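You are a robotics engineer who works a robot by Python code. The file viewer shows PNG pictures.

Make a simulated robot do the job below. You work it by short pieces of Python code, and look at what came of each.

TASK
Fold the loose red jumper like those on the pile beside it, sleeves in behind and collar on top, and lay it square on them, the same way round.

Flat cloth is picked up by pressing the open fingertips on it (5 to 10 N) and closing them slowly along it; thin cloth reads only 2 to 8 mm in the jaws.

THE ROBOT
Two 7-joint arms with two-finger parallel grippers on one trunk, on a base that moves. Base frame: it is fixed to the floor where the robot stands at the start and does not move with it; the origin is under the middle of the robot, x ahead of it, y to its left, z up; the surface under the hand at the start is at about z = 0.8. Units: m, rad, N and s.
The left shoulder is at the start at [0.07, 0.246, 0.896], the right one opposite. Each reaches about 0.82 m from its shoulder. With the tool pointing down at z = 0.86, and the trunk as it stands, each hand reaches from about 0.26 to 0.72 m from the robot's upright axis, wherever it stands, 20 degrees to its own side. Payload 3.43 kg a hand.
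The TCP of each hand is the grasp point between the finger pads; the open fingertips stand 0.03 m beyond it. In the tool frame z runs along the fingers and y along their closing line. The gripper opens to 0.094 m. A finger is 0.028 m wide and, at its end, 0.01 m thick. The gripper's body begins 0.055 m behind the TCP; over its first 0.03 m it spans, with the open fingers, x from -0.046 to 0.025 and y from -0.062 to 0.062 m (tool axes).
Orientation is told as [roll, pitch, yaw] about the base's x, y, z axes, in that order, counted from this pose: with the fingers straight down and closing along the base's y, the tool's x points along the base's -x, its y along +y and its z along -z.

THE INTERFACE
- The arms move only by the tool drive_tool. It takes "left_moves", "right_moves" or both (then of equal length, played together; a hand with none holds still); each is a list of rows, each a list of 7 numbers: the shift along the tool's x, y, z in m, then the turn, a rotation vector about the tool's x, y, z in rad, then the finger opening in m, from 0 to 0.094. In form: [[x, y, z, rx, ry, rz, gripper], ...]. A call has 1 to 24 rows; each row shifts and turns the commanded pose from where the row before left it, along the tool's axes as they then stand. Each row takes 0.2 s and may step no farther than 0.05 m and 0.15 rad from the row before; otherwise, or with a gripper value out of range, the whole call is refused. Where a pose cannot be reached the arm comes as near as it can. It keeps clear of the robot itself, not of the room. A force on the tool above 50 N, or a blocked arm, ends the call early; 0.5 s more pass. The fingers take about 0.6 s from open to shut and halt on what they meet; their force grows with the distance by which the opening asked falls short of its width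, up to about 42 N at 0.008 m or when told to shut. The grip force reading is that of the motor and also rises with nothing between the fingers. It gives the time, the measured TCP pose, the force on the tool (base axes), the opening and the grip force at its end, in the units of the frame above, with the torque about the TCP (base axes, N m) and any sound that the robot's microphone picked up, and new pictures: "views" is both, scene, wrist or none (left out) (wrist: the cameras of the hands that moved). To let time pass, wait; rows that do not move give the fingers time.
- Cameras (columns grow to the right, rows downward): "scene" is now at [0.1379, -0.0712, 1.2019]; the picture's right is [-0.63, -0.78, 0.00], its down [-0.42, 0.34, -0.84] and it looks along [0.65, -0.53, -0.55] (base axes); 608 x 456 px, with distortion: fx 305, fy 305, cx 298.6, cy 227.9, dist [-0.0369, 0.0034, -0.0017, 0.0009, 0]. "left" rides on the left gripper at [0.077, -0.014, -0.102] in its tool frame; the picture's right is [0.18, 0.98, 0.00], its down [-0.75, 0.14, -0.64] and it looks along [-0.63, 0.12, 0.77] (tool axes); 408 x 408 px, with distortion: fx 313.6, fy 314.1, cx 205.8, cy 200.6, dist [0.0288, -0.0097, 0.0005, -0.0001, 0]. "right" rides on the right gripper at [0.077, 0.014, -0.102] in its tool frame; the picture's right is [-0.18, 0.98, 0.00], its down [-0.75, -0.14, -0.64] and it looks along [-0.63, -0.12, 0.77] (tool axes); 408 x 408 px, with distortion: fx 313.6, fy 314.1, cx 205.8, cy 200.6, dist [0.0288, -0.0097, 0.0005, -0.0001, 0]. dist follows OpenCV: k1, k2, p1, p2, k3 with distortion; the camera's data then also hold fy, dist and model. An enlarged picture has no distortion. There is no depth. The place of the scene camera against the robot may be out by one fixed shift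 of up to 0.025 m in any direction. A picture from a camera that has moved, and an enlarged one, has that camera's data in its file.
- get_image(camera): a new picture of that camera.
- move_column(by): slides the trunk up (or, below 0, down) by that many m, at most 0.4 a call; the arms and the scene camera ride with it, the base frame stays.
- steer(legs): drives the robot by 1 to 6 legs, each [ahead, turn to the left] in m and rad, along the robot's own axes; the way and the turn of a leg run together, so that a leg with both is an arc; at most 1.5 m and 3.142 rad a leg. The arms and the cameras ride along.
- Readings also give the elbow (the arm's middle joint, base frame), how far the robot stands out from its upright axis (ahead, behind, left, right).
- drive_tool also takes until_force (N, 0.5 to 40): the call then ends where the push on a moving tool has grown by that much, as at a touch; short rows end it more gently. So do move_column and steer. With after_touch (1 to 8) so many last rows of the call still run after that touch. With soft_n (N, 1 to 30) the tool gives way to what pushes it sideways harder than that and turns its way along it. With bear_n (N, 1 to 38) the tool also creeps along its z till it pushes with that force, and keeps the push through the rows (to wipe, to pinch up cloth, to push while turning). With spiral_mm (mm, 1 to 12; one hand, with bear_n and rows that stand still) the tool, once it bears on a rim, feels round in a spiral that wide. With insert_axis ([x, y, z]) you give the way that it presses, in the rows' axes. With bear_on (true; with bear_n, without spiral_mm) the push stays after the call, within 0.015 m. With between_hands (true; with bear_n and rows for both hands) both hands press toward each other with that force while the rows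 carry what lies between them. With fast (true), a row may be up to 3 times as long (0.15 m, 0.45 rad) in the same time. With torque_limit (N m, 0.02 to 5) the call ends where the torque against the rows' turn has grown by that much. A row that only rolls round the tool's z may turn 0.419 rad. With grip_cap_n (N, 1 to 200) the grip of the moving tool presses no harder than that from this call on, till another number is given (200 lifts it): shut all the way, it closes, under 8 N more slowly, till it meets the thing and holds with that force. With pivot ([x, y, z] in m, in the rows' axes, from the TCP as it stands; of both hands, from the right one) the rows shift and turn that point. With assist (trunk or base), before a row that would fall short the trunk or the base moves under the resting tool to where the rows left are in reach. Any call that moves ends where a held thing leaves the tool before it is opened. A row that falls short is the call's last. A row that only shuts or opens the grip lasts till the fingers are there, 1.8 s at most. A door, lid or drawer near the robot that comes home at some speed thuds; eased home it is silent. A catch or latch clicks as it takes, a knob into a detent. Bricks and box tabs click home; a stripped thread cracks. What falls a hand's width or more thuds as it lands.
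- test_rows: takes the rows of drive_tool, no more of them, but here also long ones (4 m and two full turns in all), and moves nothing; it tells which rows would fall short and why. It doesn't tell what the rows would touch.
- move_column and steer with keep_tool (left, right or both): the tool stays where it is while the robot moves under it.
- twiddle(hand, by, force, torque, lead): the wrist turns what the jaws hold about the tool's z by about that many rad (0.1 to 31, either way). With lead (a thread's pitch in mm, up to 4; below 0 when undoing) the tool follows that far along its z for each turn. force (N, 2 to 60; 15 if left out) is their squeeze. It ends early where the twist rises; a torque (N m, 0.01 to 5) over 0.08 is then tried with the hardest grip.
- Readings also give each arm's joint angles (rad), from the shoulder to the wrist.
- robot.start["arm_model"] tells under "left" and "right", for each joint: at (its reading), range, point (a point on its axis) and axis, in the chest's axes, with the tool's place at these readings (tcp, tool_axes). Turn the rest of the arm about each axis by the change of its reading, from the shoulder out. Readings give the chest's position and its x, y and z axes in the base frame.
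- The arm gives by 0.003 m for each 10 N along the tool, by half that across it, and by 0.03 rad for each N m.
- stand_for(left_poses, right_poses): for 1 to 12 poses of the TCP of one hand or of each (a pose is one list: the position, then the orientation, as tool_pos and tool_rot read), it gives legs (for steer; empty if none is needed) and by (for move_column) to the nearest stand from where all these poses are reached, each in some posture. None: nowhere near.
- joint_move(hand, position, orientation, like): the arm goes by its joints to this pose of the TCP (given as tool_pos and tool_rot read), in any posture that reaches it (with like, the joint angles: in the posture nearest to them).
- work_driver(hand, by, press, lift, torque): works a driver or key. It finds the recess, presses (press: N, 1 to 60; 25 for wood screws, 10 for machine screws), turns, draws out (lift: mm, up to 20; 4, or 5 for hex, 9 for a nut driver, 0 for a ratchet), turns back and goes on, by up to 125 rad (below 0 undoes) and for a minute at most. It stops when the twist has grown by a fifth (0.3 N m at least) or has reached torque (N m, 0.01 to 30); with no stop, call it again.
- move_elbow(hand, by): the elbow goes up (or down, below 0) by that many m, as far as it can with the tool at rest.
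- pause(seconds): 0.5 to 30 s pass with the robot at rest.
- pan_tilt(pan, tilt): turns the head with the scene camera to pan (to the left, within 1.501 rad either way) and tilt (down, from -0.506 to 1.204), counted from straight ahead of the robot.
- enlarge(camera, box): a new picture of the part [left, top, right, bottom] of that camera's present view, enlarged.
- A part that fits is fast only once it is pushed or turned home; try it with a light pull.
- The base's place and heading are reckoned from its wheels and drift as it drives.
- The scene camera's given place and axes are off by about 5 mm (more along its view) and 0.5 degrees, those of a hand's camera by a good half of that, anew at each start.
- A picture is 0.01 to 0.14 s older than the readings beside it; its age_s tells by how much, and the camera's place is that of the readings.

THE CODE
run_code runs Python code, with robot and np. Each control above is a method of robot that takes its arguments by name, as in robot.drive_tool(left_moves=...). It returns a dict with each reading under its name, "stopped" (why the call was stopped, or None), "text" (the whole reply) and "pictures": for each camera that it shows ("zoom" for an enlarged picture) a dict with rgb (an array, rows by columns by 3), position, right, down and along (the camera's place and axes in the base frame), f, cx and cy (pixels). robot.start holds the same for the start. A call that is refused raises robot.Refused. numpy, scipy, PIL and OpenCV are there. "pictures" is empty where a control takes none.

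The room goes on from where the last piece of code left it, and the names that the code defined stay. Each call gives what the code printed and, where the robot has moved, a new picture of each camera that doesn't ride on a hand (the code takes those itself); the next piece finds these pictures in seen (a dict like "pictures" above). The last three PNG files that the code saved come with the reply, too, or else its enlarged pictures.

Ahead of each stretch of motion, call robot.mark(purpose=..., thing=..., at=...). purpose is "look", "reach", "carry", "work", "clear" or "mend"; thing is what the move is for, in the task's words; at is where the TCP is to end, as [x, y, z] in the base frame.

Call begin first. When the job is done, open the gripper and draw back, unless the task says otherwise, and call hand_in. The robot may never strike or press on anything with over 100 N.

Request:
begin()

```text
The code runs in /workdir/runs/start0.
time_s: 0.0
left_tool_pos: [0.3563, 0.0423, 1.0963]
left_tool_rot: [-0.002, -0.002, 0.002]
left_ft_force: [0.0, 0.0, 0.0]
left_torque: [0.0, 0.0, 0.0]
left_finger_gap: 0.094
left_finger_force: 0.1
left_joint angles: [2.658, 0.316, 1.365, 1.351, 1.576, 2.503, -3.011]
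left_elbow: [0.208, 0.309, 1.145]
right_tool_pos: [0.4335, -0.3951, 1.0401]
right_tool_rot: [0.002, 0.0, 0.0]
right_ft_force: [0.0, 0.0, 0.0]
right_torque: [0.0, 0.0, 0.0]
right_finger_gap: 0.094
right_finger_force: 0.0
right_joint angles: [2.796, -0.297, -0.869, 1.403, 1.189, -2.124, -0.014]
right_elbow: [0.184, -0.183, 1.156]
trunk travel left (down, up): [-0.476, 0.364]
robot x, y, heading: [0.0002, 0.0034, 0.001]
stands out: [0.49, 0.27, 0.38, 0.46]
chest position: [0.0001, -0.0001, 0.8961]
chest axes: [[1.0, 0.0, -0.0001], [0.0, 1.0, 0.0001], [0.0001, -0.0001, 1.0]]
head pan, tilt: [-0.681, 0.578]
at 0 s; pictures: scene
```

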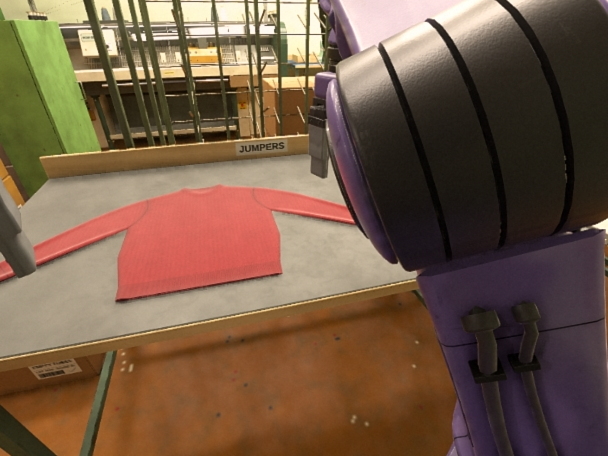

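```python
from PIL import Image
import cv2, json
print(robot.start.keys())
print(robot.start['text'] if 'text' in robot.start else '')
def sv(p,name):
    Image.fromarray(np.asarray(p['rgb']).astype(np.uint8)).save(name)
def info(p):
    return {k:(np.round(v,4).tolist() if not isinstance(v,str) else v) for k,v in p.items() if k!='rgb'}
S0=robot.start['pictures']['scene']
print(info(S0))
l=robot.get_image(camera='left'); r=robot.get_image(camera='right')
sv(l['pictures']['left'],'l.png'); sv(r['pictures']['right'],'r.png')
print(info(l['pictures']['left']));print(info(r['pictures']['right']))
print(robot.start['arm_model'])
```

```text
dict_keys(['stopped', 'text', 'time_s', 'left_tool_pos', 'left_tool_rot', 'left_ft_force', 'left_torque', 'left_finger_gap', 'left_finger_force', 'left_joint angles', 'left_elbow', 'right_tool_pos', 'right_tool_rot', 'right_ft_force', 'right_torque', 'right_finger_gap', 'right_finger_force', 'right_joint angles', 'right_elbow', 'trunk travel left (down, up)', 'robot x, y, heading', 'stands out', 'chest position', 'chest axes', 'head pan, tilt', 'pictures', 'arm_model'])
time_s: 0.0
left_tool_pos: [0.3563, 0.0423, 1.0963]
left_tool_rot: [-0.002, -0.002, 0.002]
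left_ft_force: [0.0, 0.0, 0.0]
left_torque: [0.0, 0.0, 0.0]
left_finger_gap: 0.094
left_finger_force: 0.1
left_joint angles: [2.658, 0.316, 1.365, 1.351, 1.576, 2.503, -3.011]
left_elbow: [0.208, 0.309, 1.145]
right_tool_pos: [0.4335, -0.3951, 1.0401]
right_tool_rot: [0.002, 0.0, 0.0]
right_ft_force: [0.0, 0.0, 0.0]
right_torque: [0.0, 0.0, 0.0]
right_finger_gap: 0.094
right_finger_force: 0.0
right_joint angles: [2.796, -0.297, -0.869, 1.403, 1.189, -2.124, -0.014]
right_elbow: [0.184, -0.183, 1.156]
trunk travel left (down, up): [-0.476, 0.364]
robot x, y, heading: [0.0002, 0.0034, 0.001]
stands out: [0.49, 0.27, 0.38, 0.46]
chest position: [0.0001, -0.0001, 0.8961]
chest axes: [[1.0, 0.0, -0.0001], [0.0, 1.0, 0.0001], [0.0001, -0.0001, 1.0]]
head pan, tilt: [-0.681, 0.578]
{'position': [0.1379, -0.0712, 1.2019], 'right': [-0.6297, -0.7768, 0.0], 'down': [-0.4242, 0.3439, -0.8377], 'along': [0.6508, -0.5276, -0.5461], 'f': 305.0, 'cx': 298.6, 'cy': 227.9, 'fy': 305.0, 'dist': [-0.0369, 0.0034, -0.0017, 0.0009, 0.0], 'model': 'radial', 'age_s': 0.028}
{'position': [0.2797, 0.0281, 1.1978], 'right': [-0.1887, 0.982, -0.0006], 'down': [0.7518, 0.1448, 0.6433], 'along': [0.6319, 0.1209, -0.7656], 'f': 313.6, 'cx': 205.8, 'cy': 200.6, 'fy': 314.1, 'dist': [0.0288, -0.0097, 0.0005, -0.0001, 0.0], 'model': 'radial', 'age_s': 0.04}
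{'position': [0.3563, -0.382, 1.1425], 'right': [0.1812, 0.9834, 0.0043], 'down': [0.7538, -0.1417, 0.6417], 'along': [0.6316, -0.113, -0.7671], 'f': 313.6, 'cx': 205.8, 'cy': 200.6, 'fy': 314.1, 'dist': [0.0288, -0.0097, 0.0005, -0.0001, 0.0], 'model': 'radial', 'age_s': 0.025}
{'left': {'at': [2.65744, 0.31625, 1.36485, 1.35071, 1.57638, 2.5021, -3.01034], 'range': [[-1.15192, 2.96706], [-0.40143, 2.56563], [-2.56563, 2.56563], [0.03491, 2.51327], [-2.86234, 2.86234], [-2.86234, 2.86234], [-3.00197, 3.00197]], 'point': [[0.0699, 0.1771, 0.0001], [0.0699, 0.2463, 0.0001], [0.1083, 0.2734, 0.0731], [0.2075, 0.3088, 0.2488], [0.2623, 0.2339, 0.3099], [0.3559, 0.0429, 0.3903], [0.356, 0.0428, 0.3353]], 'axis': [[0.0, -1.0, 0.0001], [-0.8851, 0.0, 0.4654], [-0.4423, -0.3111, -0.8412], [0.8368, 0.1944, -0.5118], [-0.4115, 0.8399, -0.3538], [0.1109, 0.8598, 0.4985], [-0.0011, 0.0021, 1.0]], 'slides': [False, False, False, False, False, False, False], 'tcp': [0.3561, 0.0425, 0.2003], 'tool_axes': [[-1.0, -0.0021, -0.0011], [-0.0021, 1.0, -0.0021], [0.0011, -0.0021, -1.0]]}, 'right': {'at': [2.79637, -0.29688, -0.86848, 1.4029, 1.18892, -2.12407, -0.01414], 'range': [[-1.15192, 2.96706], [-0.40143, 2.56563], [-2.56563, 2.56563], [0.03491, 2.51327], [-2.86234, 2.86234], [-2.86234, 2.86234], [-3.00197, 3.00197]], 'point': [[0.0699, -0.177, 0.0001], [0.0699, -0.2462, 0.0001], [0.098, -0.2208, 0.0783], [0.1839, -0.1832, 0.2604], [0.2678, -0.2428, 0.3019], [0.4334, -0.3954, 0.3343], [0.4334, -0.3952, 0.2793]], 'axis': [[0.0, -1.0, 0.0001], [0.941, 0.0, -0.3384], [0.3236, 0.2926, 0.8998], [0.6544, 0.6176, -0.4361], [0.7278, -0.6709, 0.1421], [-0.0118, -0.8647, -0.5022], [-0.0002, 0.0023, -1.0]], 'slides': [False, False, False, False, False, False, False], 'tcp': [0.4333, -0.3949, 0.1443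], 'tool_axes': [[-1.0, -0.0006, 0.0002], [-0.0006, 1.0, 0.0023], [-0.0002, 0.0023, -1.0]]}}
at 0 s; pictures: l.png, r.png
```

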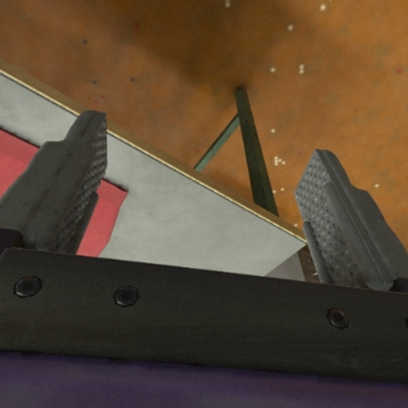

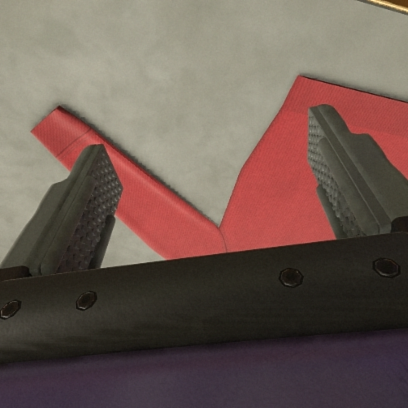

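```python
def Kd(p):
    K=np.array([[p['f'],0,p['cx']],[0,p.get('fy',p['f']),p['cy']],[0,0,1.]])
    d=np.array(p.get('dist',[0,0,0,0,0]),float)
    return K,d
def Rc(p): return np.array([p['right'],p['down'],p['along']],float).T
def ray(p,uv):
    K,d=Kd(p)
    n=cv2.undistortPoints(np.array(uv,float).reshape(-1,1,2),K,d).reshape(-1,2)
    v=np.c_[n,np.ones(len(n))]@Rc(p).T
    return v
def bp(p,uv,z=0.8):
    v=ray(p,uv); o=np.array(p['position'],float)
    t=(z-o[2])/v[:,2]
    return o+v*t[:,None]
def proj(p,P):
    K,d=Kd(p)
    P=np.array(P,float).reshape(-1,3)
    c=(P-np.array(p['position']))@Rc(p)
    x=c[:,0]/c[:,2]; y=c[:,1]/c[:,2]
    r2=x*x+y*y
    k=1+d[0]*r2+d[1]*r2*r2+d[4]*r2**3
    xd=x*k+2*d[2]*x*y+d[3]*(r2+2*x*x); yd=y*k+d[2]*(r2+2*y*y)+2*d[3]*x*y
    uv=np.c_[K[0,0]*xd+K[0,2],K[1,1]*yd+K[1,2]]
    uv[(c[:,2]<=0.02)|(r2>2.5)]=-1000
    return uv
print(np.round(bp(S0,[(116,301),(283,273),(200,188),(150,200),(253,188),(0,361),(415,282),(48,178),(310,153)]),3))
robot.mark(purpose='look',thing='pile of jumpers',at=[0.3563,0.0423,1.0963])
r=robot.pan_tilt(pan=0.1,tilt=0.6)
S1=r['pictures']['scene']; print(info(S1))
```

```text
[[ 6.360e-01 -5.500e-02  8.000e-01]
 [ 5.100e-01 -3.330e-01  8.000e-01]
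 [ 9.770e-01 -3.660e-01  8.000e-01]
 [ 9.940e-01 -2.230e-01  8.000e-01]
 [ 8.750e-01 -4.910e-01  8.000e-01]
 [ 6.140e-01  1.130e-01  8.000e-01]
 [ 3.300e-01 -5.130e-01  8.000e-01]
 [ 1.377e+00 -1.000e-03  8.000e-01]
 [ 1.002e+00 -8.290e-01  8.000e-01]]
{'position': [0.1615, 0.011, 1.1993], 'right': [0.0988, -0.9951, -0.0001], 'down': [-0.5621, -0.0558, -0.8252], 'along': [0.8211, 0.0816, -0.5649], 'f': 305.0, 'cx': 298.6, 'cy': 227.9, 'fy': 305.0, 'dist': [-0.0369, 0.0034, -0.0017, 0.0009, 0.0], 'model': 'radial', 'age_s': 0.017}
at 2 s; pictures: scene
```

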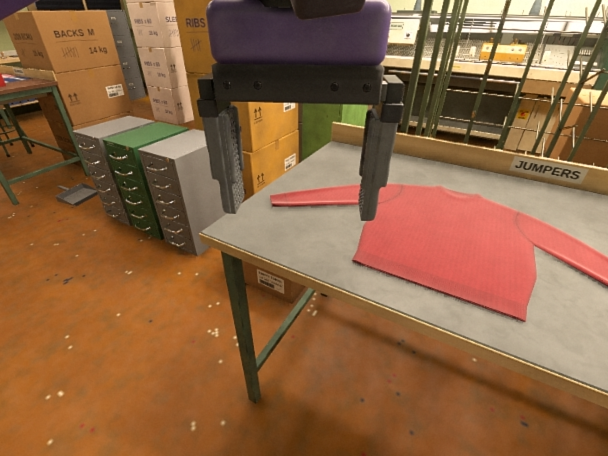

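```python
robot.mark(purpose='look',thing='pile of jumpers',at=[0.4335,-0.3951,1.0401])
r=robot.move_column(by=0.25,keep_tool='both'); print(r['text'])
r=robot.pan_tilt(pan=-0.85,tilt=0.7)
S2=r['pictures']['scene']; print(info(S2))
```

```text
time_s: 2.4
left_tool_pos: [0.3563, 0.0425, 1.0955]
left_tool_rot: [-0.002, -0.002, 0.002]
left_ft_force: [0.0, -0.1, -0.1]
left_torque: [0.03, -0.01, -0.01]
left_finger_gap: 0.094
left_finger_force: 0.0
left_joint angles: [2.613, 0.354, 1.401, 1.435, 1.595, 2.426, -2.909]
left_elbow: [0.217, 0.319, 1.157]
right_tool_pos: [0.4336, -0.395, 1.0398]
right_tool_rot: [0.002, 0.002, 0.0]
right_ft_force: [0.1, -0.3, -0.1]
right_torque: [0.04, 0.01, -0.01]
right_finger_gap: 0.094
right_finger_force: 0.0
right_joint angles: [2.784, -0.325, -0.874, 1.473, 1.169, -2.047, -0.082]
right_elbow: [0.187, -0.176, 1.173]
right hand out of reach, approached as far as the arm can: row 1
trunk travel left (down, up): [-0.498, 0.342]
robot x, y, heading: [0.0002, 0.0034, 0.001]
stands out: [0.49, 0.27, 0.39, 0.46]
chest position: [0.0, 0.0001, 0.9158]
chest axes: [[1.0, 0.0, 0.0], [0.0, 1.0, -0.0001], [0.0, 0.0001, 1.0]]
head pan, tilt: [0.099, 0.6]
{'position': [0.1207, -0.0801, 1.2079], 'right': [-0.7503, -0.6611, 0.0], 'down': [-0.4263, 0.4837, -0.7644], 'along': [0.5053, -0.5736, -0.6447], 'f': 305.0, 'cx': 298.6, 'cy': 227.9, 'fy': 305.0, 'dist': [-0.0369, 0.0034, -0.0017, 0.0009, 0.0], 'model': 'radial', 'age_s': 0.027}
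at 4 s; pictures: scene
```

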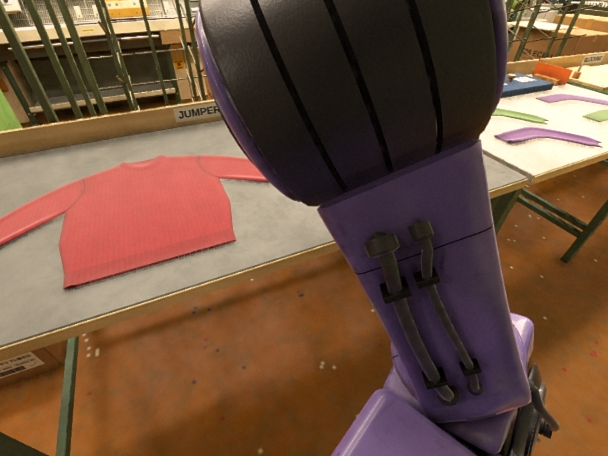

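```python
z=robot.enlarge(camera='scene',box=[90,130,220,210]); sv(z['pictures']['zoom'],'z1.png')
z=robot.enlarge(camera='scene',box=[30,120,290,310]); sv(z['pictures']['zoom'],'z2.png')
from scipy.spatial.transform import Rotation as Ro
from scipy.optimize import least_squares
AM=robot.start['arm_model']
def fk(h,q,full=False):
    m=AM[h]; R=np.eye(3); t=np.zeros(3); pts=[]; axs=[]
    for i in range(7):
        a=np.array(m['axis'][i]); a=a/np.linalg.norm(a); p=np.array(m['point'][i])
        pts.append(R@p+t); axs.append(R@a)
        Ri=Ro.from_rotvec(a*(q[i]-m['at'][i])).as_matrix()
        t=R@(p-Ri@p)+t; R=R@Ri
    P=R@np.array(m['tcp'])+t; T=R@np.array(m['tool_axes']).T
    return (P,T,np.array(pts),np.array(axs)) if full else (P,T)
R0=np.diag([-1.,1,-1])
def rpy2R(rpy): return Ro.from_euler('xyz',rpy).as_matrix()@R0
def R2rpy(R): return Ro.from_matrix(R@R0.T).as_euler('xyz')
for h in ('left','right'):
    P,T,pts,axs=fk(h,r[h+'_joint angles'],True)
    print(P+r['chest position'],r[h+'_tool_pos'],R2rpy(T),pts[3]+r['chest position'])
    print(np.round(fk(h,np.zeros(7),True)[2],3))
```

```text
[0.35660278 0.04252137 1.09586675] [0.3565, 0.0423, 1.0959] [-0.00175393 -0.0008034   0.00385647] [0.21636947 0.31919742 1.15640537]
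[[ 0.07   0.177  0.   ]
 [ 0.07   0.246  0.   ]
 [ 0.07   0.246 -0.087]
 [ 0.04   0.246 -0.289]
 [ 0.07   0.246 -0.396]
 [ 0.07   0.246 -0.624]
 [ 0.07   0.246 -0.679]]
[ 0.43361003 -0.3953239   1.04028869] [0.4338, -0.3952, 1.0401] [0.00223946 0.00060032 0.00041364] [ 0.18649549 -0.17601712  1.17301342]
[[ 0.07  -0.177  0.   ]
 [ 0.07  -0.246  0.   ]
 [ 0.07  -0.246 -0.087]
 [ 0.04  -0.246 -0.289]
 [ 0.07  -0.246 -0.396]
 [ 0.07  -0.246 -0.624]
 [ 0.07  -0.246 -0.679]]
at 4 s; pictures: z1.png, z2.png
```

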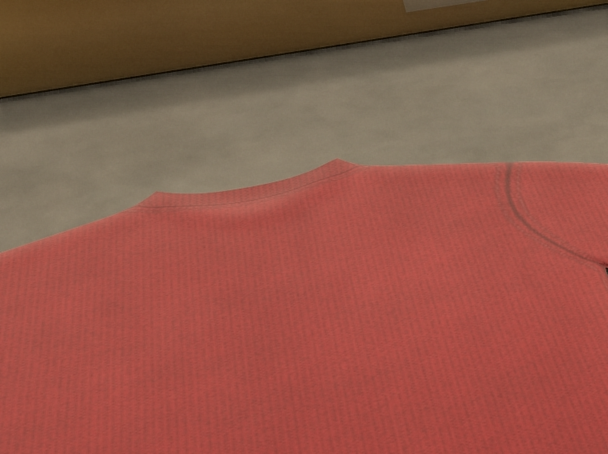

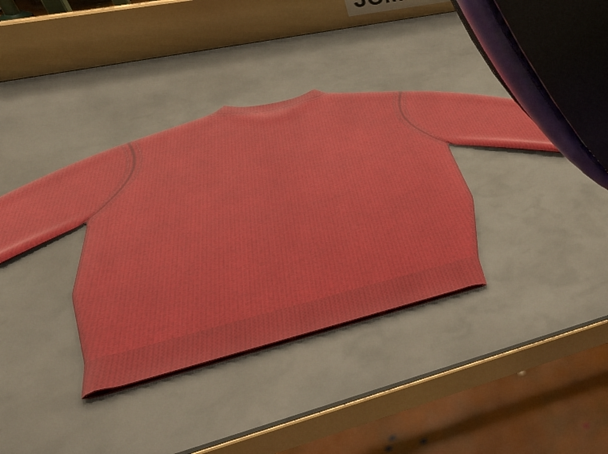

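```python
def ik(h,P,T,q0,wq=0.01):
    rg=np.array(AM[h]['range']); lo=rg[:,0]+0.02; hi=rg[:,1]-0.02
    q0=np.clip(q0,lo+1e-3,hi-1e-3)
    def f(q):
        p,t=fk(h,q)
        return np.r_[(p-P)*10,Ro.from_matrix(t@T.T).as_rotvec()*2,wq*(q-q0)]
    s=least_squares(f,q0,bounds=(lo,hi),max_nfev=60)
    p,t=fk(h,s.x)
    return s.x,np.linalg.norm(p-P),np.linalg.norm(Ro.from_matrix(t@T.T).as_rotvec())
def margin(h,q):
    rg=np.array(AM[h]['range']); return np.min(np.minimum(q-rg[:,0],rg[:,1]-q))
rng=np.random.default_rng(0)
for h,s in (('right',-1),('left',1)):
    q=np.array(r[h+'_joint angles'])
    for P in ([0.45,s*0.35,-0.2],[0.40,s*0.3,-0.15]):
        for yaw in (0,s*1.57,-s*1.57):
            qq,e1,e2=ik(h,np.array(P),rpy2R([0,0,yaw]),q)
            print(h,P,yaw,np.round(qq,2),round(e1,4),round(e2,3),np.round(fk(h,qq,True)[2][3],2),round(margin(h,qq),2))
```

```text
right [0.45, -0.35, -0.2] 0 [ 2.43 -0.38 -0.56  1.98  1.15 -1.01 -0.64] 0.0 0.0 [ 0.27 -0.15  0.19] 0.02
right [0.45, -0.35, -0.2] -1.57 [ 2.43 -0.38 -0.56  1.98  1.15 -1.01  0.93] 0.0 0.0 [ 0.27 -0.15  0.19] 0.02
right [0.45, -0.35, -0.2] 1.57 [ 2.62  0.03 -0.29  1.98  0.39 -0.77 -1.78] 0.0 0.0 [ 0.24 -0.26  0.24] 0.35
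right [0.4, -0.3, -0.15] 0 [ 2.81 -0.38 -0.34  2.21  0.9  -0.97 -0.43] 0.0 0.0 [ 0.19 -0.15  0.25] 0.02
right [0.4, -0.3, -0.15] -1.57 [ 2.81 -0.38 -0.34  2.21  0.9  -0.97  1.14] 0.0 0.0 [ 0.19 -0.15  0.25] 0.02
right [0.4, -0.3, -0.15] 1.57 [ 2.9  -0.07 -0.2   2.21  0.4  -0.83 -1.66] 0.0 0.0 [ 0.17 -0.23  0.27] 0.07
left [0.45, 0.35, -0.2] 0 [ 2.47  1.17  0.51  1.98  1.35  1.51 -2.98] 0.0 0.0 [0.17 0.51 0.08] 0.02
left [0.45, 0.35, -0.2] 1.57 [ 2.06  1.31  1.    1.98  1.11  1.73 -1.48] 0.0 0.0 [0.16 0.52 0.03] 0.53
left [0.45, 0.35, -0.2] -1.57 [ 2.58 -0.1  -0.36  1.98  0.63 -0.81 -1.95] 0.0 0.0 [0.25 0.23 0.23] 0.3
left [0.4, 0.3, -0.15] 0 [ 2.27  1.34  0.96  2.21  1.13  1.87 -2.93] 0.0 0.0 [0.15 0.52 0.04] 0.08
left [0.4, 0.3, -0.15] 1.57 [ 2.17  1.36  1.06  2.21  1.11  1.9  -1.37] 0.0 0.0 [0.15 0.52 0.04] 0.31
left [0.4, 0.3, -0.15] -1.57 [ 2.86 -0.23 -0.26  2.21  0.65 -0.88 -1.85] 0.0 0.0 [0.18 0.19 0.26] 0.11
at 4 s; pictures: none, as the robot has not moved
```

```python
robot.mark(purpose='look',thing='pile of jumpers',at=[0.4335,-0.3951,1.29])
r=robot.move_column(by=0.25); print(r['chest position'])
ch=np.array(r['chest position'])
Pt=np.array([0.42,-0.28,0.97])
qq,e1,e2=ik('right',Pt-ch,rpy2R([0,0,0]),np.array([2.0,1.3,-0.9,2.0,-1.1,-1.7,0.3]))
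print(np.round(qq,2),e1,e2,fk('right',qq,True)[2][[3,5]]+ch)
```

```text
[0.0002, 0.0002, 1.1672]
[ 2.66  0.82  0.29  2.15 -0.81 -1.16  1.05] 5.519270422879112e-06 3.16518710949682e-05 [[ 0.1902262  -0.45240938  1.33368429]
 [ 0.42013345 -0.28004478  1.1599996 ]]
at 8 s; pictures: scene
```

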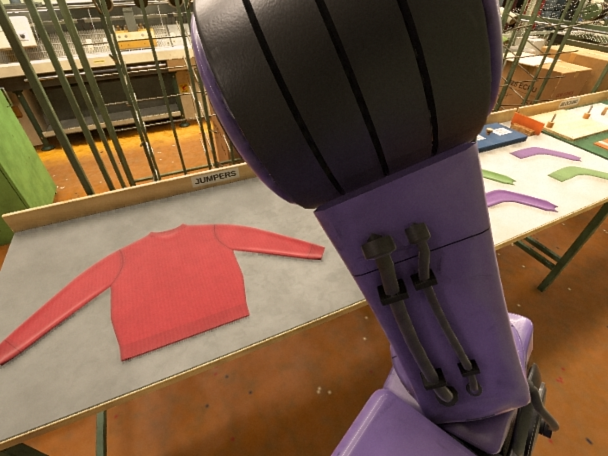

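```python
S3=seen['scene']; print(info(S3))
def iks(h,P,T,n=40):
    rg=np.array(AM[h]['range']); out=[]
    for i in range(n):
        q0=rng.uniform(rg[:,0],rg[:,1])
        q,e1,e2=ik(h,P,T,q0,0.002)
        if e1<0.002 and e2<0.01: out.append((q,fk(h,q,True)[2][3],margin(h,q)))
    out.sort(key=lambda o:o[1][2])
    return out
for o in iks('right',np.array([0.45,-0.28,0.95])-ch,rpy2R([0,0,0]),50): print(np.round(o[0],2),np.round(o[1],2),round(o[2],2))
print(np.round(bp(S3,[(122,361),(249,315),(150,233),(184,225),(324,247),(322,260),(0,364),(0,447),(366,305),(505,243),(14,233),(245,180)]),3))
```

```text
{'position': [0.1208, -0.0799, 1.4595], 'right': [-0.7503, -0.661, 0.0003], 'down': [-0.4263, 0.4835, -0.7645], 'along': [0.5052, -0.5738, -0.6446], 'f': 305.0, 'cx': 298.6, 'cy': 227.9, 'fy': 305.0, 'dist': [-0.0369, 0.0034, -0.0017, 0.0009, 0.0], 'model': 'radial', 'age_s': 0.042}
[0.66 0.98 2.55 2.03 0.28 2.43 2.96] [ 0.2  -0.48 -0.12] 0.02
[0.66 0.98 2.55 2.03 0.28 2.43 2.96] [ 0.2  -0.48 -0.12] 0.02
[ 0.8   1.07  2.37  2.03 -1.03 -2.25  1.59] [ 0.2  -0.49 -0.09] 0.19
[ 0.8   1.07  2.37  2.03 -1.03 -2.25  1.59] [ 0.2  -0.49 -0.09] 0.2
[ 1.03  1.15  2.1   2.03 -1.05 -2.08  1.51] [ 0.2  -0.5  -0.06] 0.47
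[ 1.18  1.18  1.92  2.03  0.78  1.99 -2.98] [ 0.2  -0.5  -0.04] 0.02
[ 1.18  1.18  1.92  2.03  0.78  1.99 -2.98] [ 0.2  -0.5  -0.04] 0.02
[ 1.22  1.19  1.88  2.03 -1.05 -1.97  1.46] [ 0.2  -0.5  -0.04] 0.49
[ 1.35  1.2   1.74  2.03  0.87  1.91 -2.93] [ 0.2  -0.51 -0.02] 0.07
[ 1.5   1.2   1.57  2.03  0.94  1.84 -2.9 ] [ 0.2  -0.51 -0.01] 0.1
[ 1.52  1.2   1.55  2.03 -1.04 -1.83  1.4 ] [ 0.2  -0.51 -0.01] 0.49
[ 1.65  1.2   1.4   2.03 -1.03 -1.78  1.38] [ 0.2  -0.51  0.01] 0.49
[ 1.67  1.2   1.38  2.03  1.01  1.77 -2.86] [ 0.2  -0.5   0.01] 0.14
[ 1.7   1.19  1.35  2.03 -1.03 -1.76  1.37] [ 0.2  -0.5   0.01] 0.49
[ 1.7   1.19  1.35  2.03 -1.03 -1.75  1.37] [ 0.2  -0.5   0.01] 0.49
[-1.13  2.   -2.14  2.03 -1.01 -1.6   1.3 ] [ 0.21 -0.5   0.05] 0.02
[ 2.08  1.12  0.92  2.03 -1.   -1.56  1.28] [ 0.21 -0.5   0.06] 0.49
[-0.99  2.05 -2.31  2.03 -0.99 -1.51  1.26] [ 0.21 -0.49  0.07] 0.16
[-0.91  2.08 -2.4   2.03 -0.97 -1.46  1.22] [ 0.21 -0.49  0.08] 0.16
[ 2.23  1.05  0.73  2.03  1.34  1.45 -2.75] [ 0.21 -0.49  0.08] 0.25
[ 2.4   0.93  0.52  2.03 -0.91 -1.29  1.13] [ 0.21 -0.47  0.12] 0.49
[ 2.4   0.92  0.51  2.03 -0.91 -1.28  1.12] [ 0.21 -0.47  0.12] 0.49
[ 2.41  0.92  0.5   2.03  1.53  1.27 -2.73] [ 0.21 -0.47  0.12] 0.27
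[ 2.48  0.82  0.39  2.03 -0.84 -1.16  1.04] [ 0.22 -0.45  0.15] 0.48
[ 2.56  0.64  0.25  2.03 -0.71 -0.99  0.89] [ 0.22 -0.41  0.18] 0.41
[ 2.59  0.55  0.19  2.03 -0.62 -0.91  0.79] [ 0.23 -0.39  0.2 ] 0.38
[ 2.53 -0.38 -0.31  2.03 -2.6   0.86  2.25] [ 0.25 -0.15  0.21] 0.02
[ 2.53 -0.38 -0.31  2.03 -2.6   0.86  2.25] [ 0.25 -0.15  0.21] 0.02
[ 2.53 -0.38 -0.31  2.03 -2.6   0.86  2.25] [ 0.25 -0.15  0.21] 0.02
[ 2.53 -0.38 -0.31  2.03 -2.6   0.86  2.25] [ 0.25 -0.15  0.21] 0.02
[ 2.53 -0.38 -0.31  2.03 -2.6   0.86  2.25] [ 0.25 -0.15  0.21] 0.02
[ 2.6   0.47  0.14  2.03 -0.53 -0.85  0.71] [ 0.23 -0.37  0.21] 0.37
[ 2.61  0.38  0.09  2.03  2.31  0.79 -2.95] [ 0.23 -0.35  0.22] 0.05
[ 2.57 -0.24 -0.22  2.03  0.74 -0.76 -0.31] [ 0.25 -0.18  0.22] 0.16
[ 2.58 -0.21 -0.21  2.03 -2.84  0.75  2.47] [ 0.25 -0.19  0.22] 0.02
[ 2.59 -0.16 -0.18  2.03  0.58 -0.72 -0.21] [ 0.25 -0.21  0.23] 0.25
[ 2.62  0.11 -0.04  2.03  2.83  0.68  2.98] [ 0.24 -0.28  0.23] 0.02
[ 2.62  0.11 -0.04  2.03  2.83  0.68  2.98] [ 0.24 -0.28  0.23] 0.02
[ 2.62  0.11 -0.05  2.03  2.84  0.68  2.97] [ 0.24 -0.28  0.23] 0.02
[ 2.62  0.11 -0.05  2.03  2.84  0.68  2.97] [ 0.24 -0.28  0.23] 0.02
[[ 0.628 -0.057  0.8  ]
 [ 0.507 -0.329  0.8  ]
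 [ 0.99  -0.321  0.8  ]
 [ 0.941 -0.42   0.8  ]
 [ 0.517 -0.65   0.8  ]
 [ 0.487 -0.602  0.8  ]
 [ 0.827  0.138  0.8  ]
 [ 0.635  0.179  0.8  ]
 [ 0.302 -0.55   0.8  ]
 [ 0.09  -1.048  0.8  ]
 [ 1.343 -0.006  0.8  ]
 [ 1.007 -0.751  0.8  ]]
at 8 s; pictures: none, as the robot has not moved
```

```python
Pt=np.array([0.30,-0.54,1.03])
qq,e1,e2=ik('right',Pt-ch,rpy2R([0,0,0]),np.array([1.2,1.5,1.2,2.03,-1.04,-1.83,1.0]))
print(np.round(qq,2),e1,e2,fk('right',qq,True)[2][[3,5]]+ch)
for o in iks('right',Pt-ch,rpy2R([0,0,0]),24): print(np.round(o[0],2),np.round(o[1],2),round(o[2],2))
```

```text
[ 1.54  2.03  1.75  2.05 -0.78 -2.1   0.74] 3.62406729222561e-06 9.876037771970776e-06 [[-0.03200048 -0.51844492  1.17567737]
 [ 0.30011753 -0.540049    1.21999793]]
[-0.71  1.06 -1.99  2.05 -0.5  -2.84  1.28] [ 0.   -0.51 -0.1 ] 0.02
[ 1.25 -0.13 -1.94  2.05  2.84 -2.66 -0.71] [ 0.35 -0.24 -0.08] 0.02
[-1.11  1.11 -1.74  2.05  0.58  2.42  2.24] [-0.02 -0.52 -0.05] 0.05
[-1.12  1.11 -1.73  2.05  0.59  2.41  2.25] [-0.02 -0.52 -0.05] 0.03
[ 1.71  2.02  1.63  2.05 -0.76 -2.2   0.8 ] [-0.03 -0.52 -0.01] 0.47
[ 1.48  2.04  1.79  2.05 -0.78 -2.06  0.71] [-0.03 -0.52  0.02] 0.47
[ 1.77 -0.23 -1.59  2.05 -2.37  1.86  0.73] [ 0.35 -0.21  0.06] 0.17
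[ 1.86 -0.23 -1.53  2.05  1.86 -1.77 -1.25] [ 0.35 -0.21  0.08] 0.17
[ 0.79  2.21  2.2   2.05 -0.73 -1.6   0.42] [-0.03 -0.49  0.12] 0.36
[ 2.16 -0.19 -1.32  2.05 -2.47  1.44  1.03] [ 0.31 -0.22  0.16] 0.22
[0.53 2.34 2.29 2.05 1.71 1.38 2.61] [-0.01 -0.47  0.17] 0.23
[ 0.39  2.43  2.32  2.05 -0.56 -1.26  0.13] [ 0.01 -0.45  0.2 ] 0.13
[0.33 2.48 2.33 2.05 1.97 1.2  2.55] [ 0.02 -0.44  0.21] 0.09
[0.24 2.55 2.34 2.05 2.1  1.13 2.5 ] [ 0.04 -0.43  0.23] 0.02
[0.24 2.55 2.34 2.05 2.1  1.13 2.5 ] [ 0.04 -0.43  0.23] 0.02
[0.24 2.55 2.34 2.05 2.1  1.13 2.5 ] [ 0.04 -0.43  0.23] 0.02
[ 2.66  0.03 -1.02  2.05  0.8  -1.02 -1.05] [ 0.22 -0.28  0.25] 0.31
[ 2.75  0.09 -0.97  2.05  0.64 -0.97 -0.95] [ 0.2  -0.3   0.26] 0.22
[ 2.75  0.09 -0.97  2.05  0.63 -0.97 -0.95] [ 0.19 -0.3   0.26] 0.22
[ 2.87  0.18 -0.91  2.05  0.4  -0.93 -0.78] [ 0.16 -0.32  0.27] 0.1
[ 2.95  0.24 -0.89  2.05  0.25 -0.92 -0.67] [ 0.14 -0.34  0.27] 0.02
[ 2.95  0.24 -0.89  2.05  0.25 -0.92 -0.67] [ 0.14 -0.34  0.27] 0.02
at 8 s; pictures: none, as the robot has not moved
```

```python
Pt=np.array([0.43,-0.55,1.02])
qq,e1,e2=ik('right',Pt-ch,rpy2R([0,0,0]),np.array([1.3,1.2,1.6,1.6,-0.9,-1.9,0.9]))
print(np.round(qq,2),e1,e2,fk('right',qq,True)[2][[3,5]]+ch)
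robot.mark(purpose='reach',thing='loose red jumper',at=Pt.tolist())
r=robot.joint_move(hand='right',position=Pt.tolist(),orientation=[0,0,0],like=qq.tolist()); print(r['text'])
r=robot.steer(legs=[[0,-0.425]]); print(r['text'])
S4=r['pictures']['scene']; print(info(S4))
```

```text
[ 1.48  1.58  1.78  1.63 -0.86 -2.08  0.75] 1.592670705585311e-06 4.455692316524467e-06 [[ 0.09693211 -0.53580209  1.17104373]
 [ 0.43011749 -0.55004951  1.20999981]]
time_s: 11.8
left_tool_pos: [0.3567, 0.0422, 1.3461]
left_tool_rot: [-0.002, 0.0, 0.002]
left_ft_force: [0.7, -1.1, -0.4]
left_torque: [0.16, 0.09, -0.01]
left_finger_gap: 0.094
left_finger_force: 0.0
left_joint angles: [2.611, 0.356, 1.401, 1.438, 1.597, 2.423, -2.906]
left_elbow: [0.217, 0.32, 1.408]
right_tool_pos: [0.4304, -0.5505, 1.0199]
right_tool_rot: [0.002, 0.0, 0.003]
right_ft_force: [0.4, 0.0, 0.0]
right_torque: [0.02, 0.04, -0.01]
right_finger_gap: 0.094
right_finger_force: 0.0
right_joint angles: [1.735, 1.58, 1.525, 1.625, -0.857, -2.084, 0.75]
right_elbow: [0.097, -0.536, 1.17]
trunk travel left (down, up): [-0.748, 0.092]
robot x, y, heading: [0.0002, 0.0034, 0.001]
stands out: [0.49, 0.27, 0.39, 0.61]
chest position: [0.0003, -0.0002, 1.1672]
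chest axes: [[1.0, 0.0, -0.0003], [0.0, 1.0, 0.0002], [0.0003, -0.0002, 1.0]]
head pan, tilt: [-0.848, 0.7]
time_s: 13.8
left_tool_pos: [0.34, -0.113, 1.3459]
left_tool_rot: [-0.002, -0.002, -0.435]
left_ft_force: [0.6, -1.7, -0.3]
left_torque: [0.23, 0.09, -0.01]
left_finger_gap: 0.094
left_finger_force: 0.0
left_joint angles: [2.609, 0.356, 1.403, 1.44, 1.597, 2.421, -2.902]
left_elbow: [0.332, 0.198, 1.407]
right_tool_pos: [0.1569, -0.6811, 1.0197]
right_tool_rot: [0.0, 0.002, -0.442]
right_ft_force: [0.6, 0.2, 0.1]
right_torque: [-0.04, 0.08, -0.02]
right_finger_gap: 0.094
right_finger_force: 0.2
right_joint angles: [1.737, 1.578, 1.524, 1.625, -0.857, -2.087, 0.761]
right_elbow: [-0.138, -0.527, 1.17]
trunk travel left (down, up): [-0.747, 0.093]
robot x, y, heading: [-0.0007, -0.0, -0.437]
stands out: [0.49, 0.27, 0.39, 0.61]
chest position: [-0.0004, -0.0006, 1.1672]
chest axes: [[0.9063, -0.4226, 0.0001], [0.4226, 0.9063, 0.0007], [-0.0004, -0.0006, 1.0]]
head pan, tilt: [-0.848, 0.7]
{'position': [0.0749, -0.1243, 1.4595], 'right': [-0.9594, -0.282, -0.0005], 'down': [-0.1815, 0.6189, -0.7642], 'along': [0.2158, -0.7331, -0.645], 'f': 305.0, 'cx': 298.6, 'cy': 227.9, 'fy': 305.0, 'dist': [-0.0369, 0.0034, -0.0017, 0.0009, 0.0], 'model': 'radial', 'age_s': 0.044}
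at 14 s; pictures: scene
```

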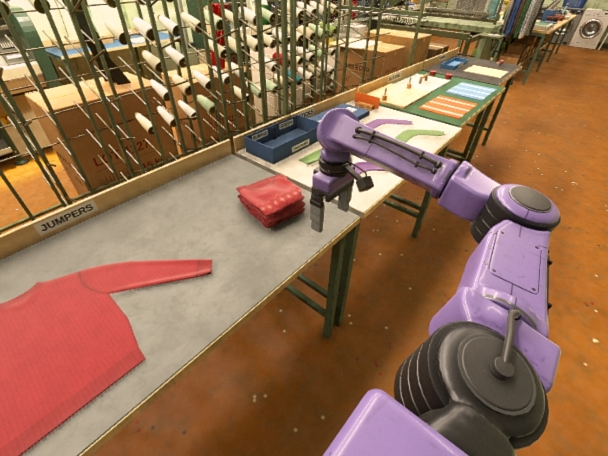

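```python
z=robot.enlarge(camera='scene',box=[220,162,322,238]); Z1=z['pictures']['zoom']; sv(Z1,'z1.png'); print(info(Z1))
z=robot.enlarge(camera='scene',box=[0,230,240,410]); Z2=z['pictures']['zoom'];sv(Z2,'z2.png')
```

```text
{'position': [0.0749, -0.1243, 1.4595], 'right': [-0.9594, -0.282, -0.0005], 'down': [-0.1815, 0.6189, -0.7642], 'along': [0.2158, -0.7331, -0.645], 'f': 1811.2, 'cx': 468.8, 'cy': 393.3, 'age_s': 0.044}
at 14 s; pictures: z1.png, z2.png
```

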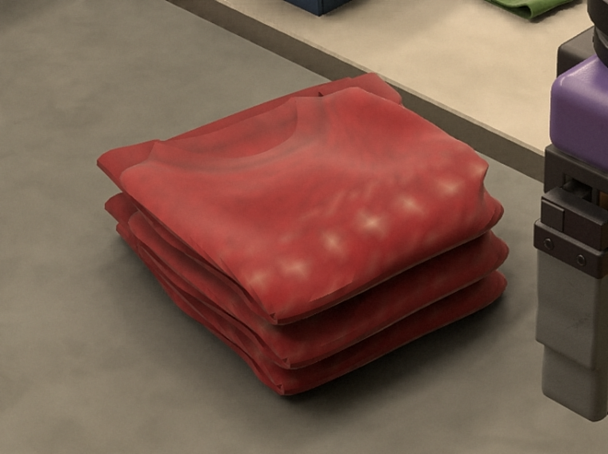

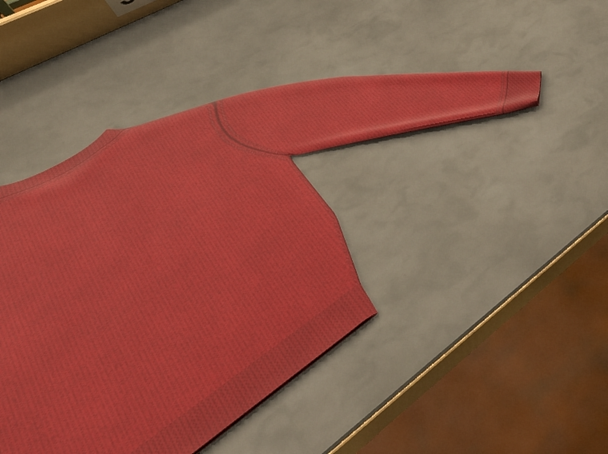

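```python
from PIL import ImageDraw
# table edge direction from pictures
e=bp(S4,[(80,455),(358,221)]); print(e, np.arctan2(*(e[0]-e[1])[[1,0]])-np.pi/2)
e=bp(S3,[(0,447),(366,305),(505,243)]); print(e, np.arctan2(*(e[0]-e[1])[[1,0]])-np.pi/2)
TH=-0.43
RT=Ro.from_euler('z',TH).as_matrix()
def t2b(P): return np.array(P,float)@RT.T
def b2t(P): return np.array(P,float)@RT
def ortho(p,ur,vr,z=0.8,res=0.001,name=None,grid=0.05):
    us=np.arange(ur[1],ur[0],-res); vs=np.arange(vr[1],vr[0],-res)
    U,V=np.meshgrid(us,vs,indexing='ij')
    uv=proj(p,t2b(np.c_[U.ravel(),V.ravel(),np.full(U.size,z)])).astype(np.float32)
    im=cv2.remap(np.asarray(p['rgb']).astype(np.uint8),uv[:,0].reshape(U.shape),uv[:,1].reshape(U.shape),cv2.INTER_CUBIC)
    if name:
        I=Image.fromarray(im); d=ImageDraw.Draw(I,'RGBA')
        for u in np.arange(np.ceil(ur[0]/grid)*grid,ur[1],grid):
            y=(ur[1]-u)/res; d.line([(0,y),(im.shape[1],y)],fill=(0,255,255,60)); d.text((2,y-10),'%.2f'%u,fill=(255,255,0,255))
        for v in np.arange(np.ceil(vr[0]/grid)*grid,vr[1],grid):
            x=(vr[1]-v)/res; d.line([(x,0),(x,im.shape[0])],fill=(0,255,255,60)); d.text((x+2,2),'%.2f'%v,fill=(255,255,0,255))
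        I.save(name)
    return im
ortho(S3,(0.45,1.3),(-0.55,0.65),name='o1.png')
ortho(S4,(0.45,1.3),(-1.0,0.2),name='o2.png')
for zz in (0.8,0.86,0.88,0.9):
    print(zz,np.round(b2t(bp(Z1,[(97,163),(375,73),(503,212),(277,323),(282,395),(507,285),(155,141),(325,95)],zz))[:,:2],3).tolist())
```

```text
[[ 0.49675309 -0.14509976  0.8       ]
 [ 0.10945856 -0.96678155  0.8       ]] -0.44046089469114436
[[ 0.63534099  0.17905059  0.8       ]
 [ 0.30190904 -0.549736    0.8       ]
 [ 0.08982466 -1.04795085  0.8       ]] -0.42908709960003977
0.8 [[0.975, -0.688], [0.916, -0.895], [0.735, -0.821], [0.761, -0.645], [0.711, -0.601], [0.682, -0.763], [0.967, -0.732], [0.922, -0.85]]
0.86 [[0.897, -0.633], [0.844, -0.821], [0.679, -0.754], [0.703, -0.594], [0.658, -0.554], [0.631, -0.701], [0.89, -0.672], [0.849, -0.78]]
0.88 [[0.872, -0.615], [0.82, -0.796], [0.66, -0.732], [0.683, -0.577], [0.64, -0.538], [0.614, -0.681], [0.864, -0.653], [0.825, -0.757]]
0.9 [[0.846, -0.596], [0.796, -0.772], [0.641, -0.709], [0.664, -0.56], [0.622, -0.522], [0.597, -0.66], [0.838, -0.633], [0.8, -0.733]]
at 14 s; pictures: o1.png, o2.png
```

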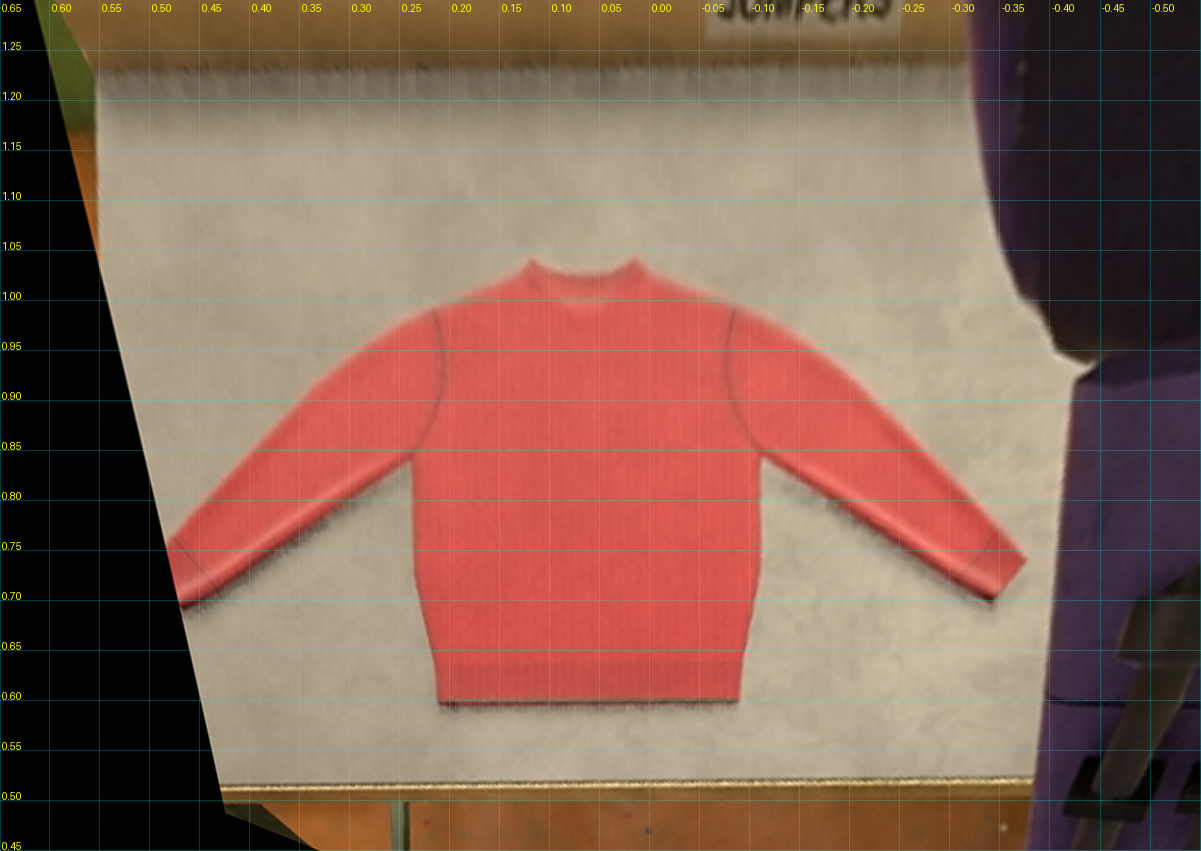

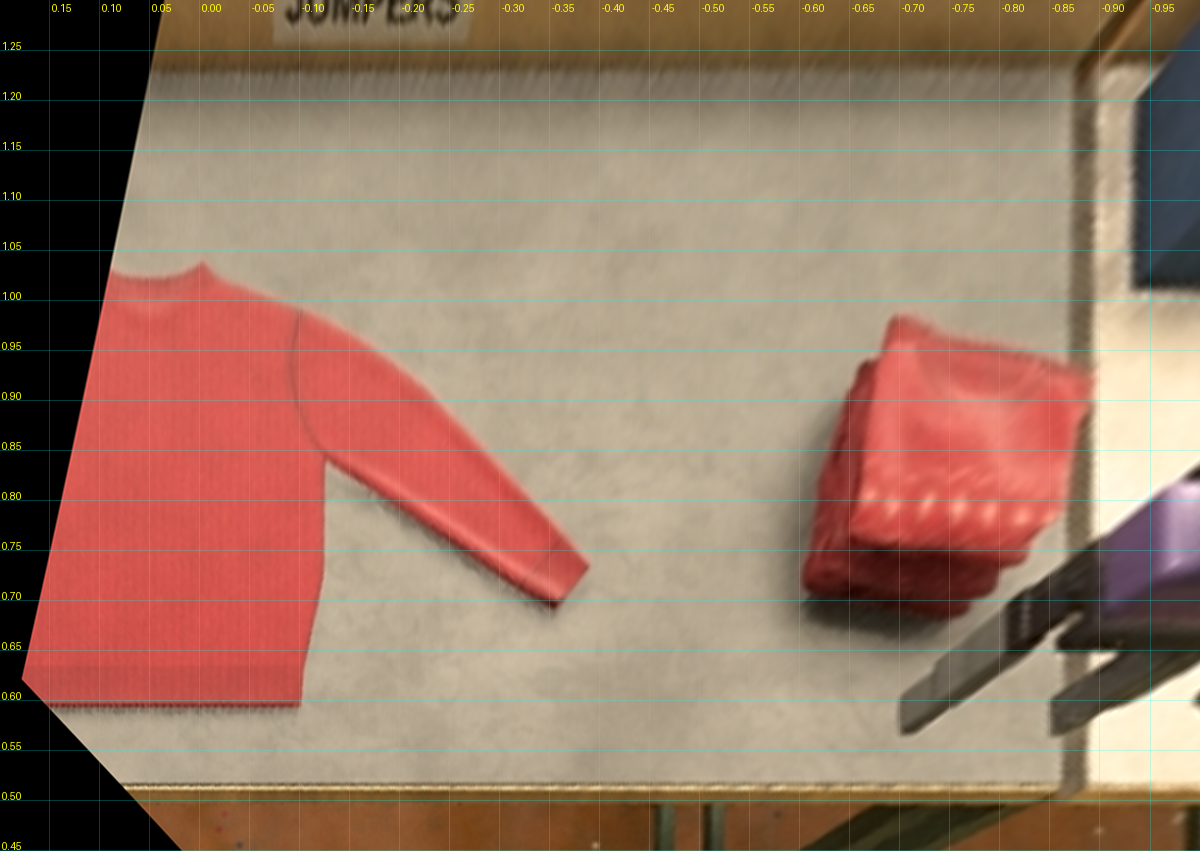

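```python
robot.mark(purpose='look',thing='table edge and loose red jumper',at=[0.1569,-0.6811,1.0197])
r=robot.pan_tilt(pan=0.0,tilt=1.2)
S5=r['pictures']['scene']; print(info(S5))
def tp(h,u,v,z,yaw=0,pitch=0):
    return t2b([u,v,z]).tolist()+[0,pitch,TH+yaw]
print(robot.stand_for(left_poses=[tp('l',0.98,-0.07,0.83),tp('l',0.62,0.2,0.83)],right_poses=[tp('r',0.62,-0.08,0.83),tp('r',0.98,0.0,0.83)])['text'])
```

```text
{'position': [0.1054, -0.0494, 1.4154], 'right': [-0.4218, -0.9067, -0.0002], 'down': [-0.8452, 0.3933, -0.3619], 'along': [0.3282, -0.1525, -0.9322], 'f': 305.0, 'cx': 298.6, 'cy': 227.9, 'fy': 305.0, 'dist': [-0.0369, 0.0034, -0.0017, 0.0009, 0.0], 'model': 'radial', 'age_s': 0.049}
legs: None
by: None
at 15 s; pictures: scene
```

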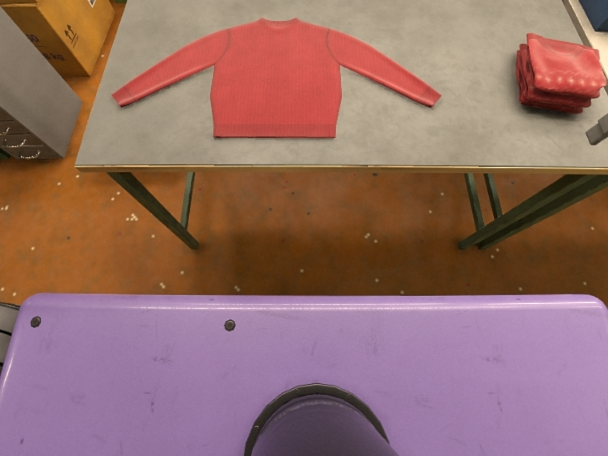

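```python
for u in (0.8,0.85,0.9,0.95,1.0,1.05):
    print(u,robot.stand_for(left_poses=[tp('l',u,0.15,0.83)],right_poses=[tp('r',u,-0.08,0.83)])['text'].replace('\n',' '))
ortho(S5,(0.45,1.15),(-0.85,0.6),res=0.00125,name='o1.png')
z=robot.enlarge(camera='scene',box=[500,25,608,125]); Z3=z['pictures']['zoom']; sv(Z3,'z1.png')
```

```text
0.8 legs: [[0.3, 0.0]] by: 0.0
0.85 legs: [[0.375, 0.0]] by: 0.0
0.9 legs: [[0.0, 0.197], [0.3824, 0.0], [0.0, -0.197]] by: 0.0
0.95 legs: [[0.45, 0.0]] by: 0.0
1.0 legs: [[0.525, 0.0]] by: 0.0
1.05 legs: [[0.0, 0.141], [0.5303, 0.0], [0.0, -0.141]] by: 0.0
at 15 s; pictures: scene, o1.png, z1.png
```

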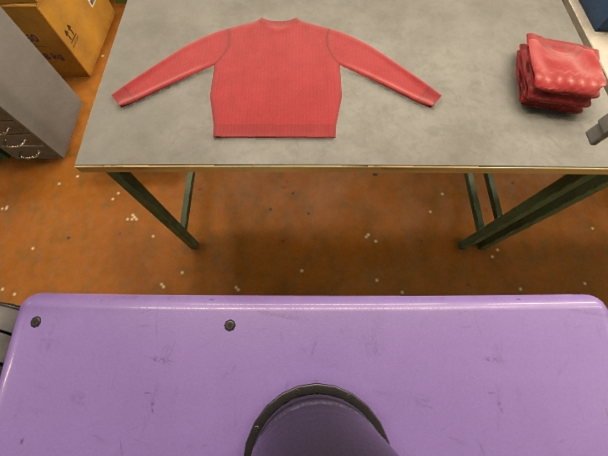

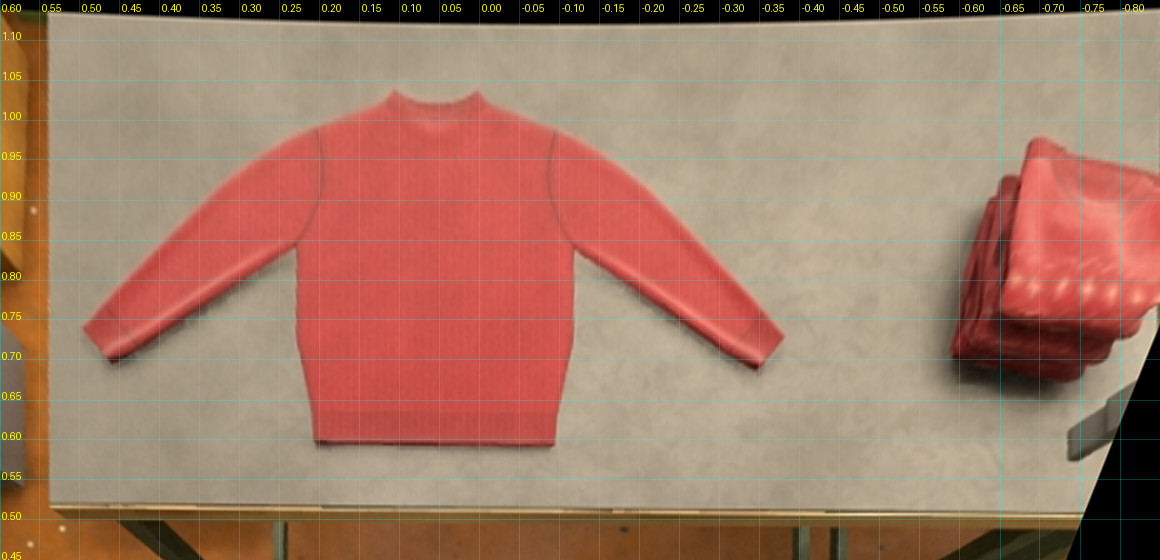

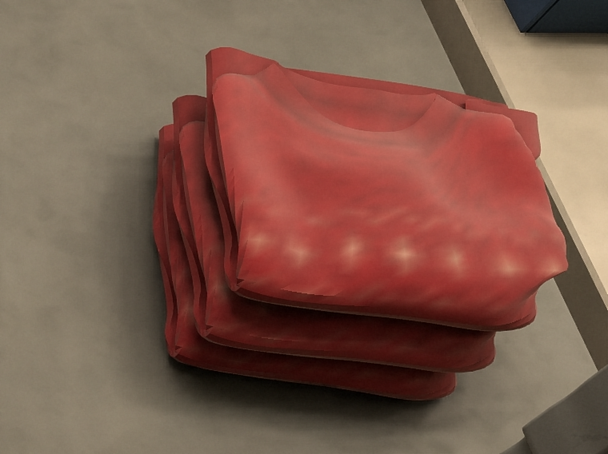

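```python
from scipy.spatial.transform import Slerp
ST={'r':r}
def upd(x):
    if 'left_tool_pos' in x: ST['r']=x
    return x
def cur(h):
    x=ST['r']; return np.array(x[h+'_tool_pos']),rpy2R(x[h+'_tool_rot'])
def RR(yaw=0,pitch=0,roll=0):
    # orientation in table frame: first yaw about vertical, then lean (pitch about v, roll about u)
    return RT@Ro.from_euler('y',pitch).as_matrix()@Ro.from_euler('x',roll).as_matrix()@Ro.from_euler('z',yaw).as_matrix()@R0
def rows_from(P0,T0,poses):
    out=[]
    for P,T,g in poses:
        out.append(list(T0.T@(P-P0))+list(Ro.from_matrix(T0.T@T).as_rotvec())+[float(g)])
        P0,T0=P,T
    return [[float(a) for a in o] for o in out]
P0,T0=cur('right')
for x in (0.32,0.28,0.25,0.22,0.19,0.16):
    ps=[(t2b([0.42,-0.2,0.72]),RR(0),0.094),(t2b([0.42,0,0.68]),RR(0),0.094),(t2b([x,0,0.68]),RR(0),0.094)]
    print(x,robot.test_rows(right_moves=rows_from(P0,T0,ps))['text'])
```

```text
0.32 every row is in reach
0.28 every row is in reach
0.25 every row is in reach
0.22 every row is in reach
0.19 every row is in reach
0.16 every row is in reach
at 15 s; pictures: scene
```

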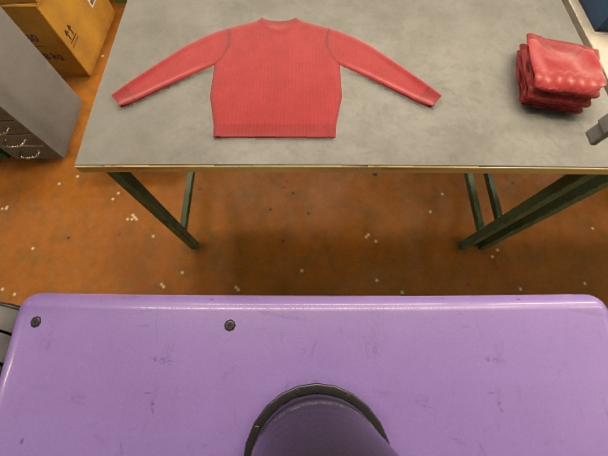

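```python
for zz in (0.75,0.6,0.52):
  for x in (0.22,0.18,0.14,0.10,0.06):
    ps=[(t2b([0.42,-0.2,0.72]),RR(0),0.094),(t2b([0.3,-0.05,zz]),RR(0),0.094),(t2b([x,0,zz]),RR(0),0.094)]
    print(zz,x,robot.test_rows(right_moves=rows_from(P0,T0,ps))['text'][:200])
```

```text
0.75 0.22 every row is in reach
0.75 0.18 every row is in reach
0.75 0.14 every row is in reach
0.75 0.1 every row is in reach
0.75 0.06 every row is in reach
0.6 0.22 every row is in reach
0.6 0.18 every row is in reach
0.6 0.14 every row is in reach
0.6 0.1 every row is in reach
0.6 0.06 every row is in reach
0.52 0.22 every row is in reach
0.52 0.18 every row is in reach
0.52 0.14 every row is in reach
0.52 0.1 every row is in reach
0.52 0.06 every row is in reach
at 15 s; pictures: scene
```

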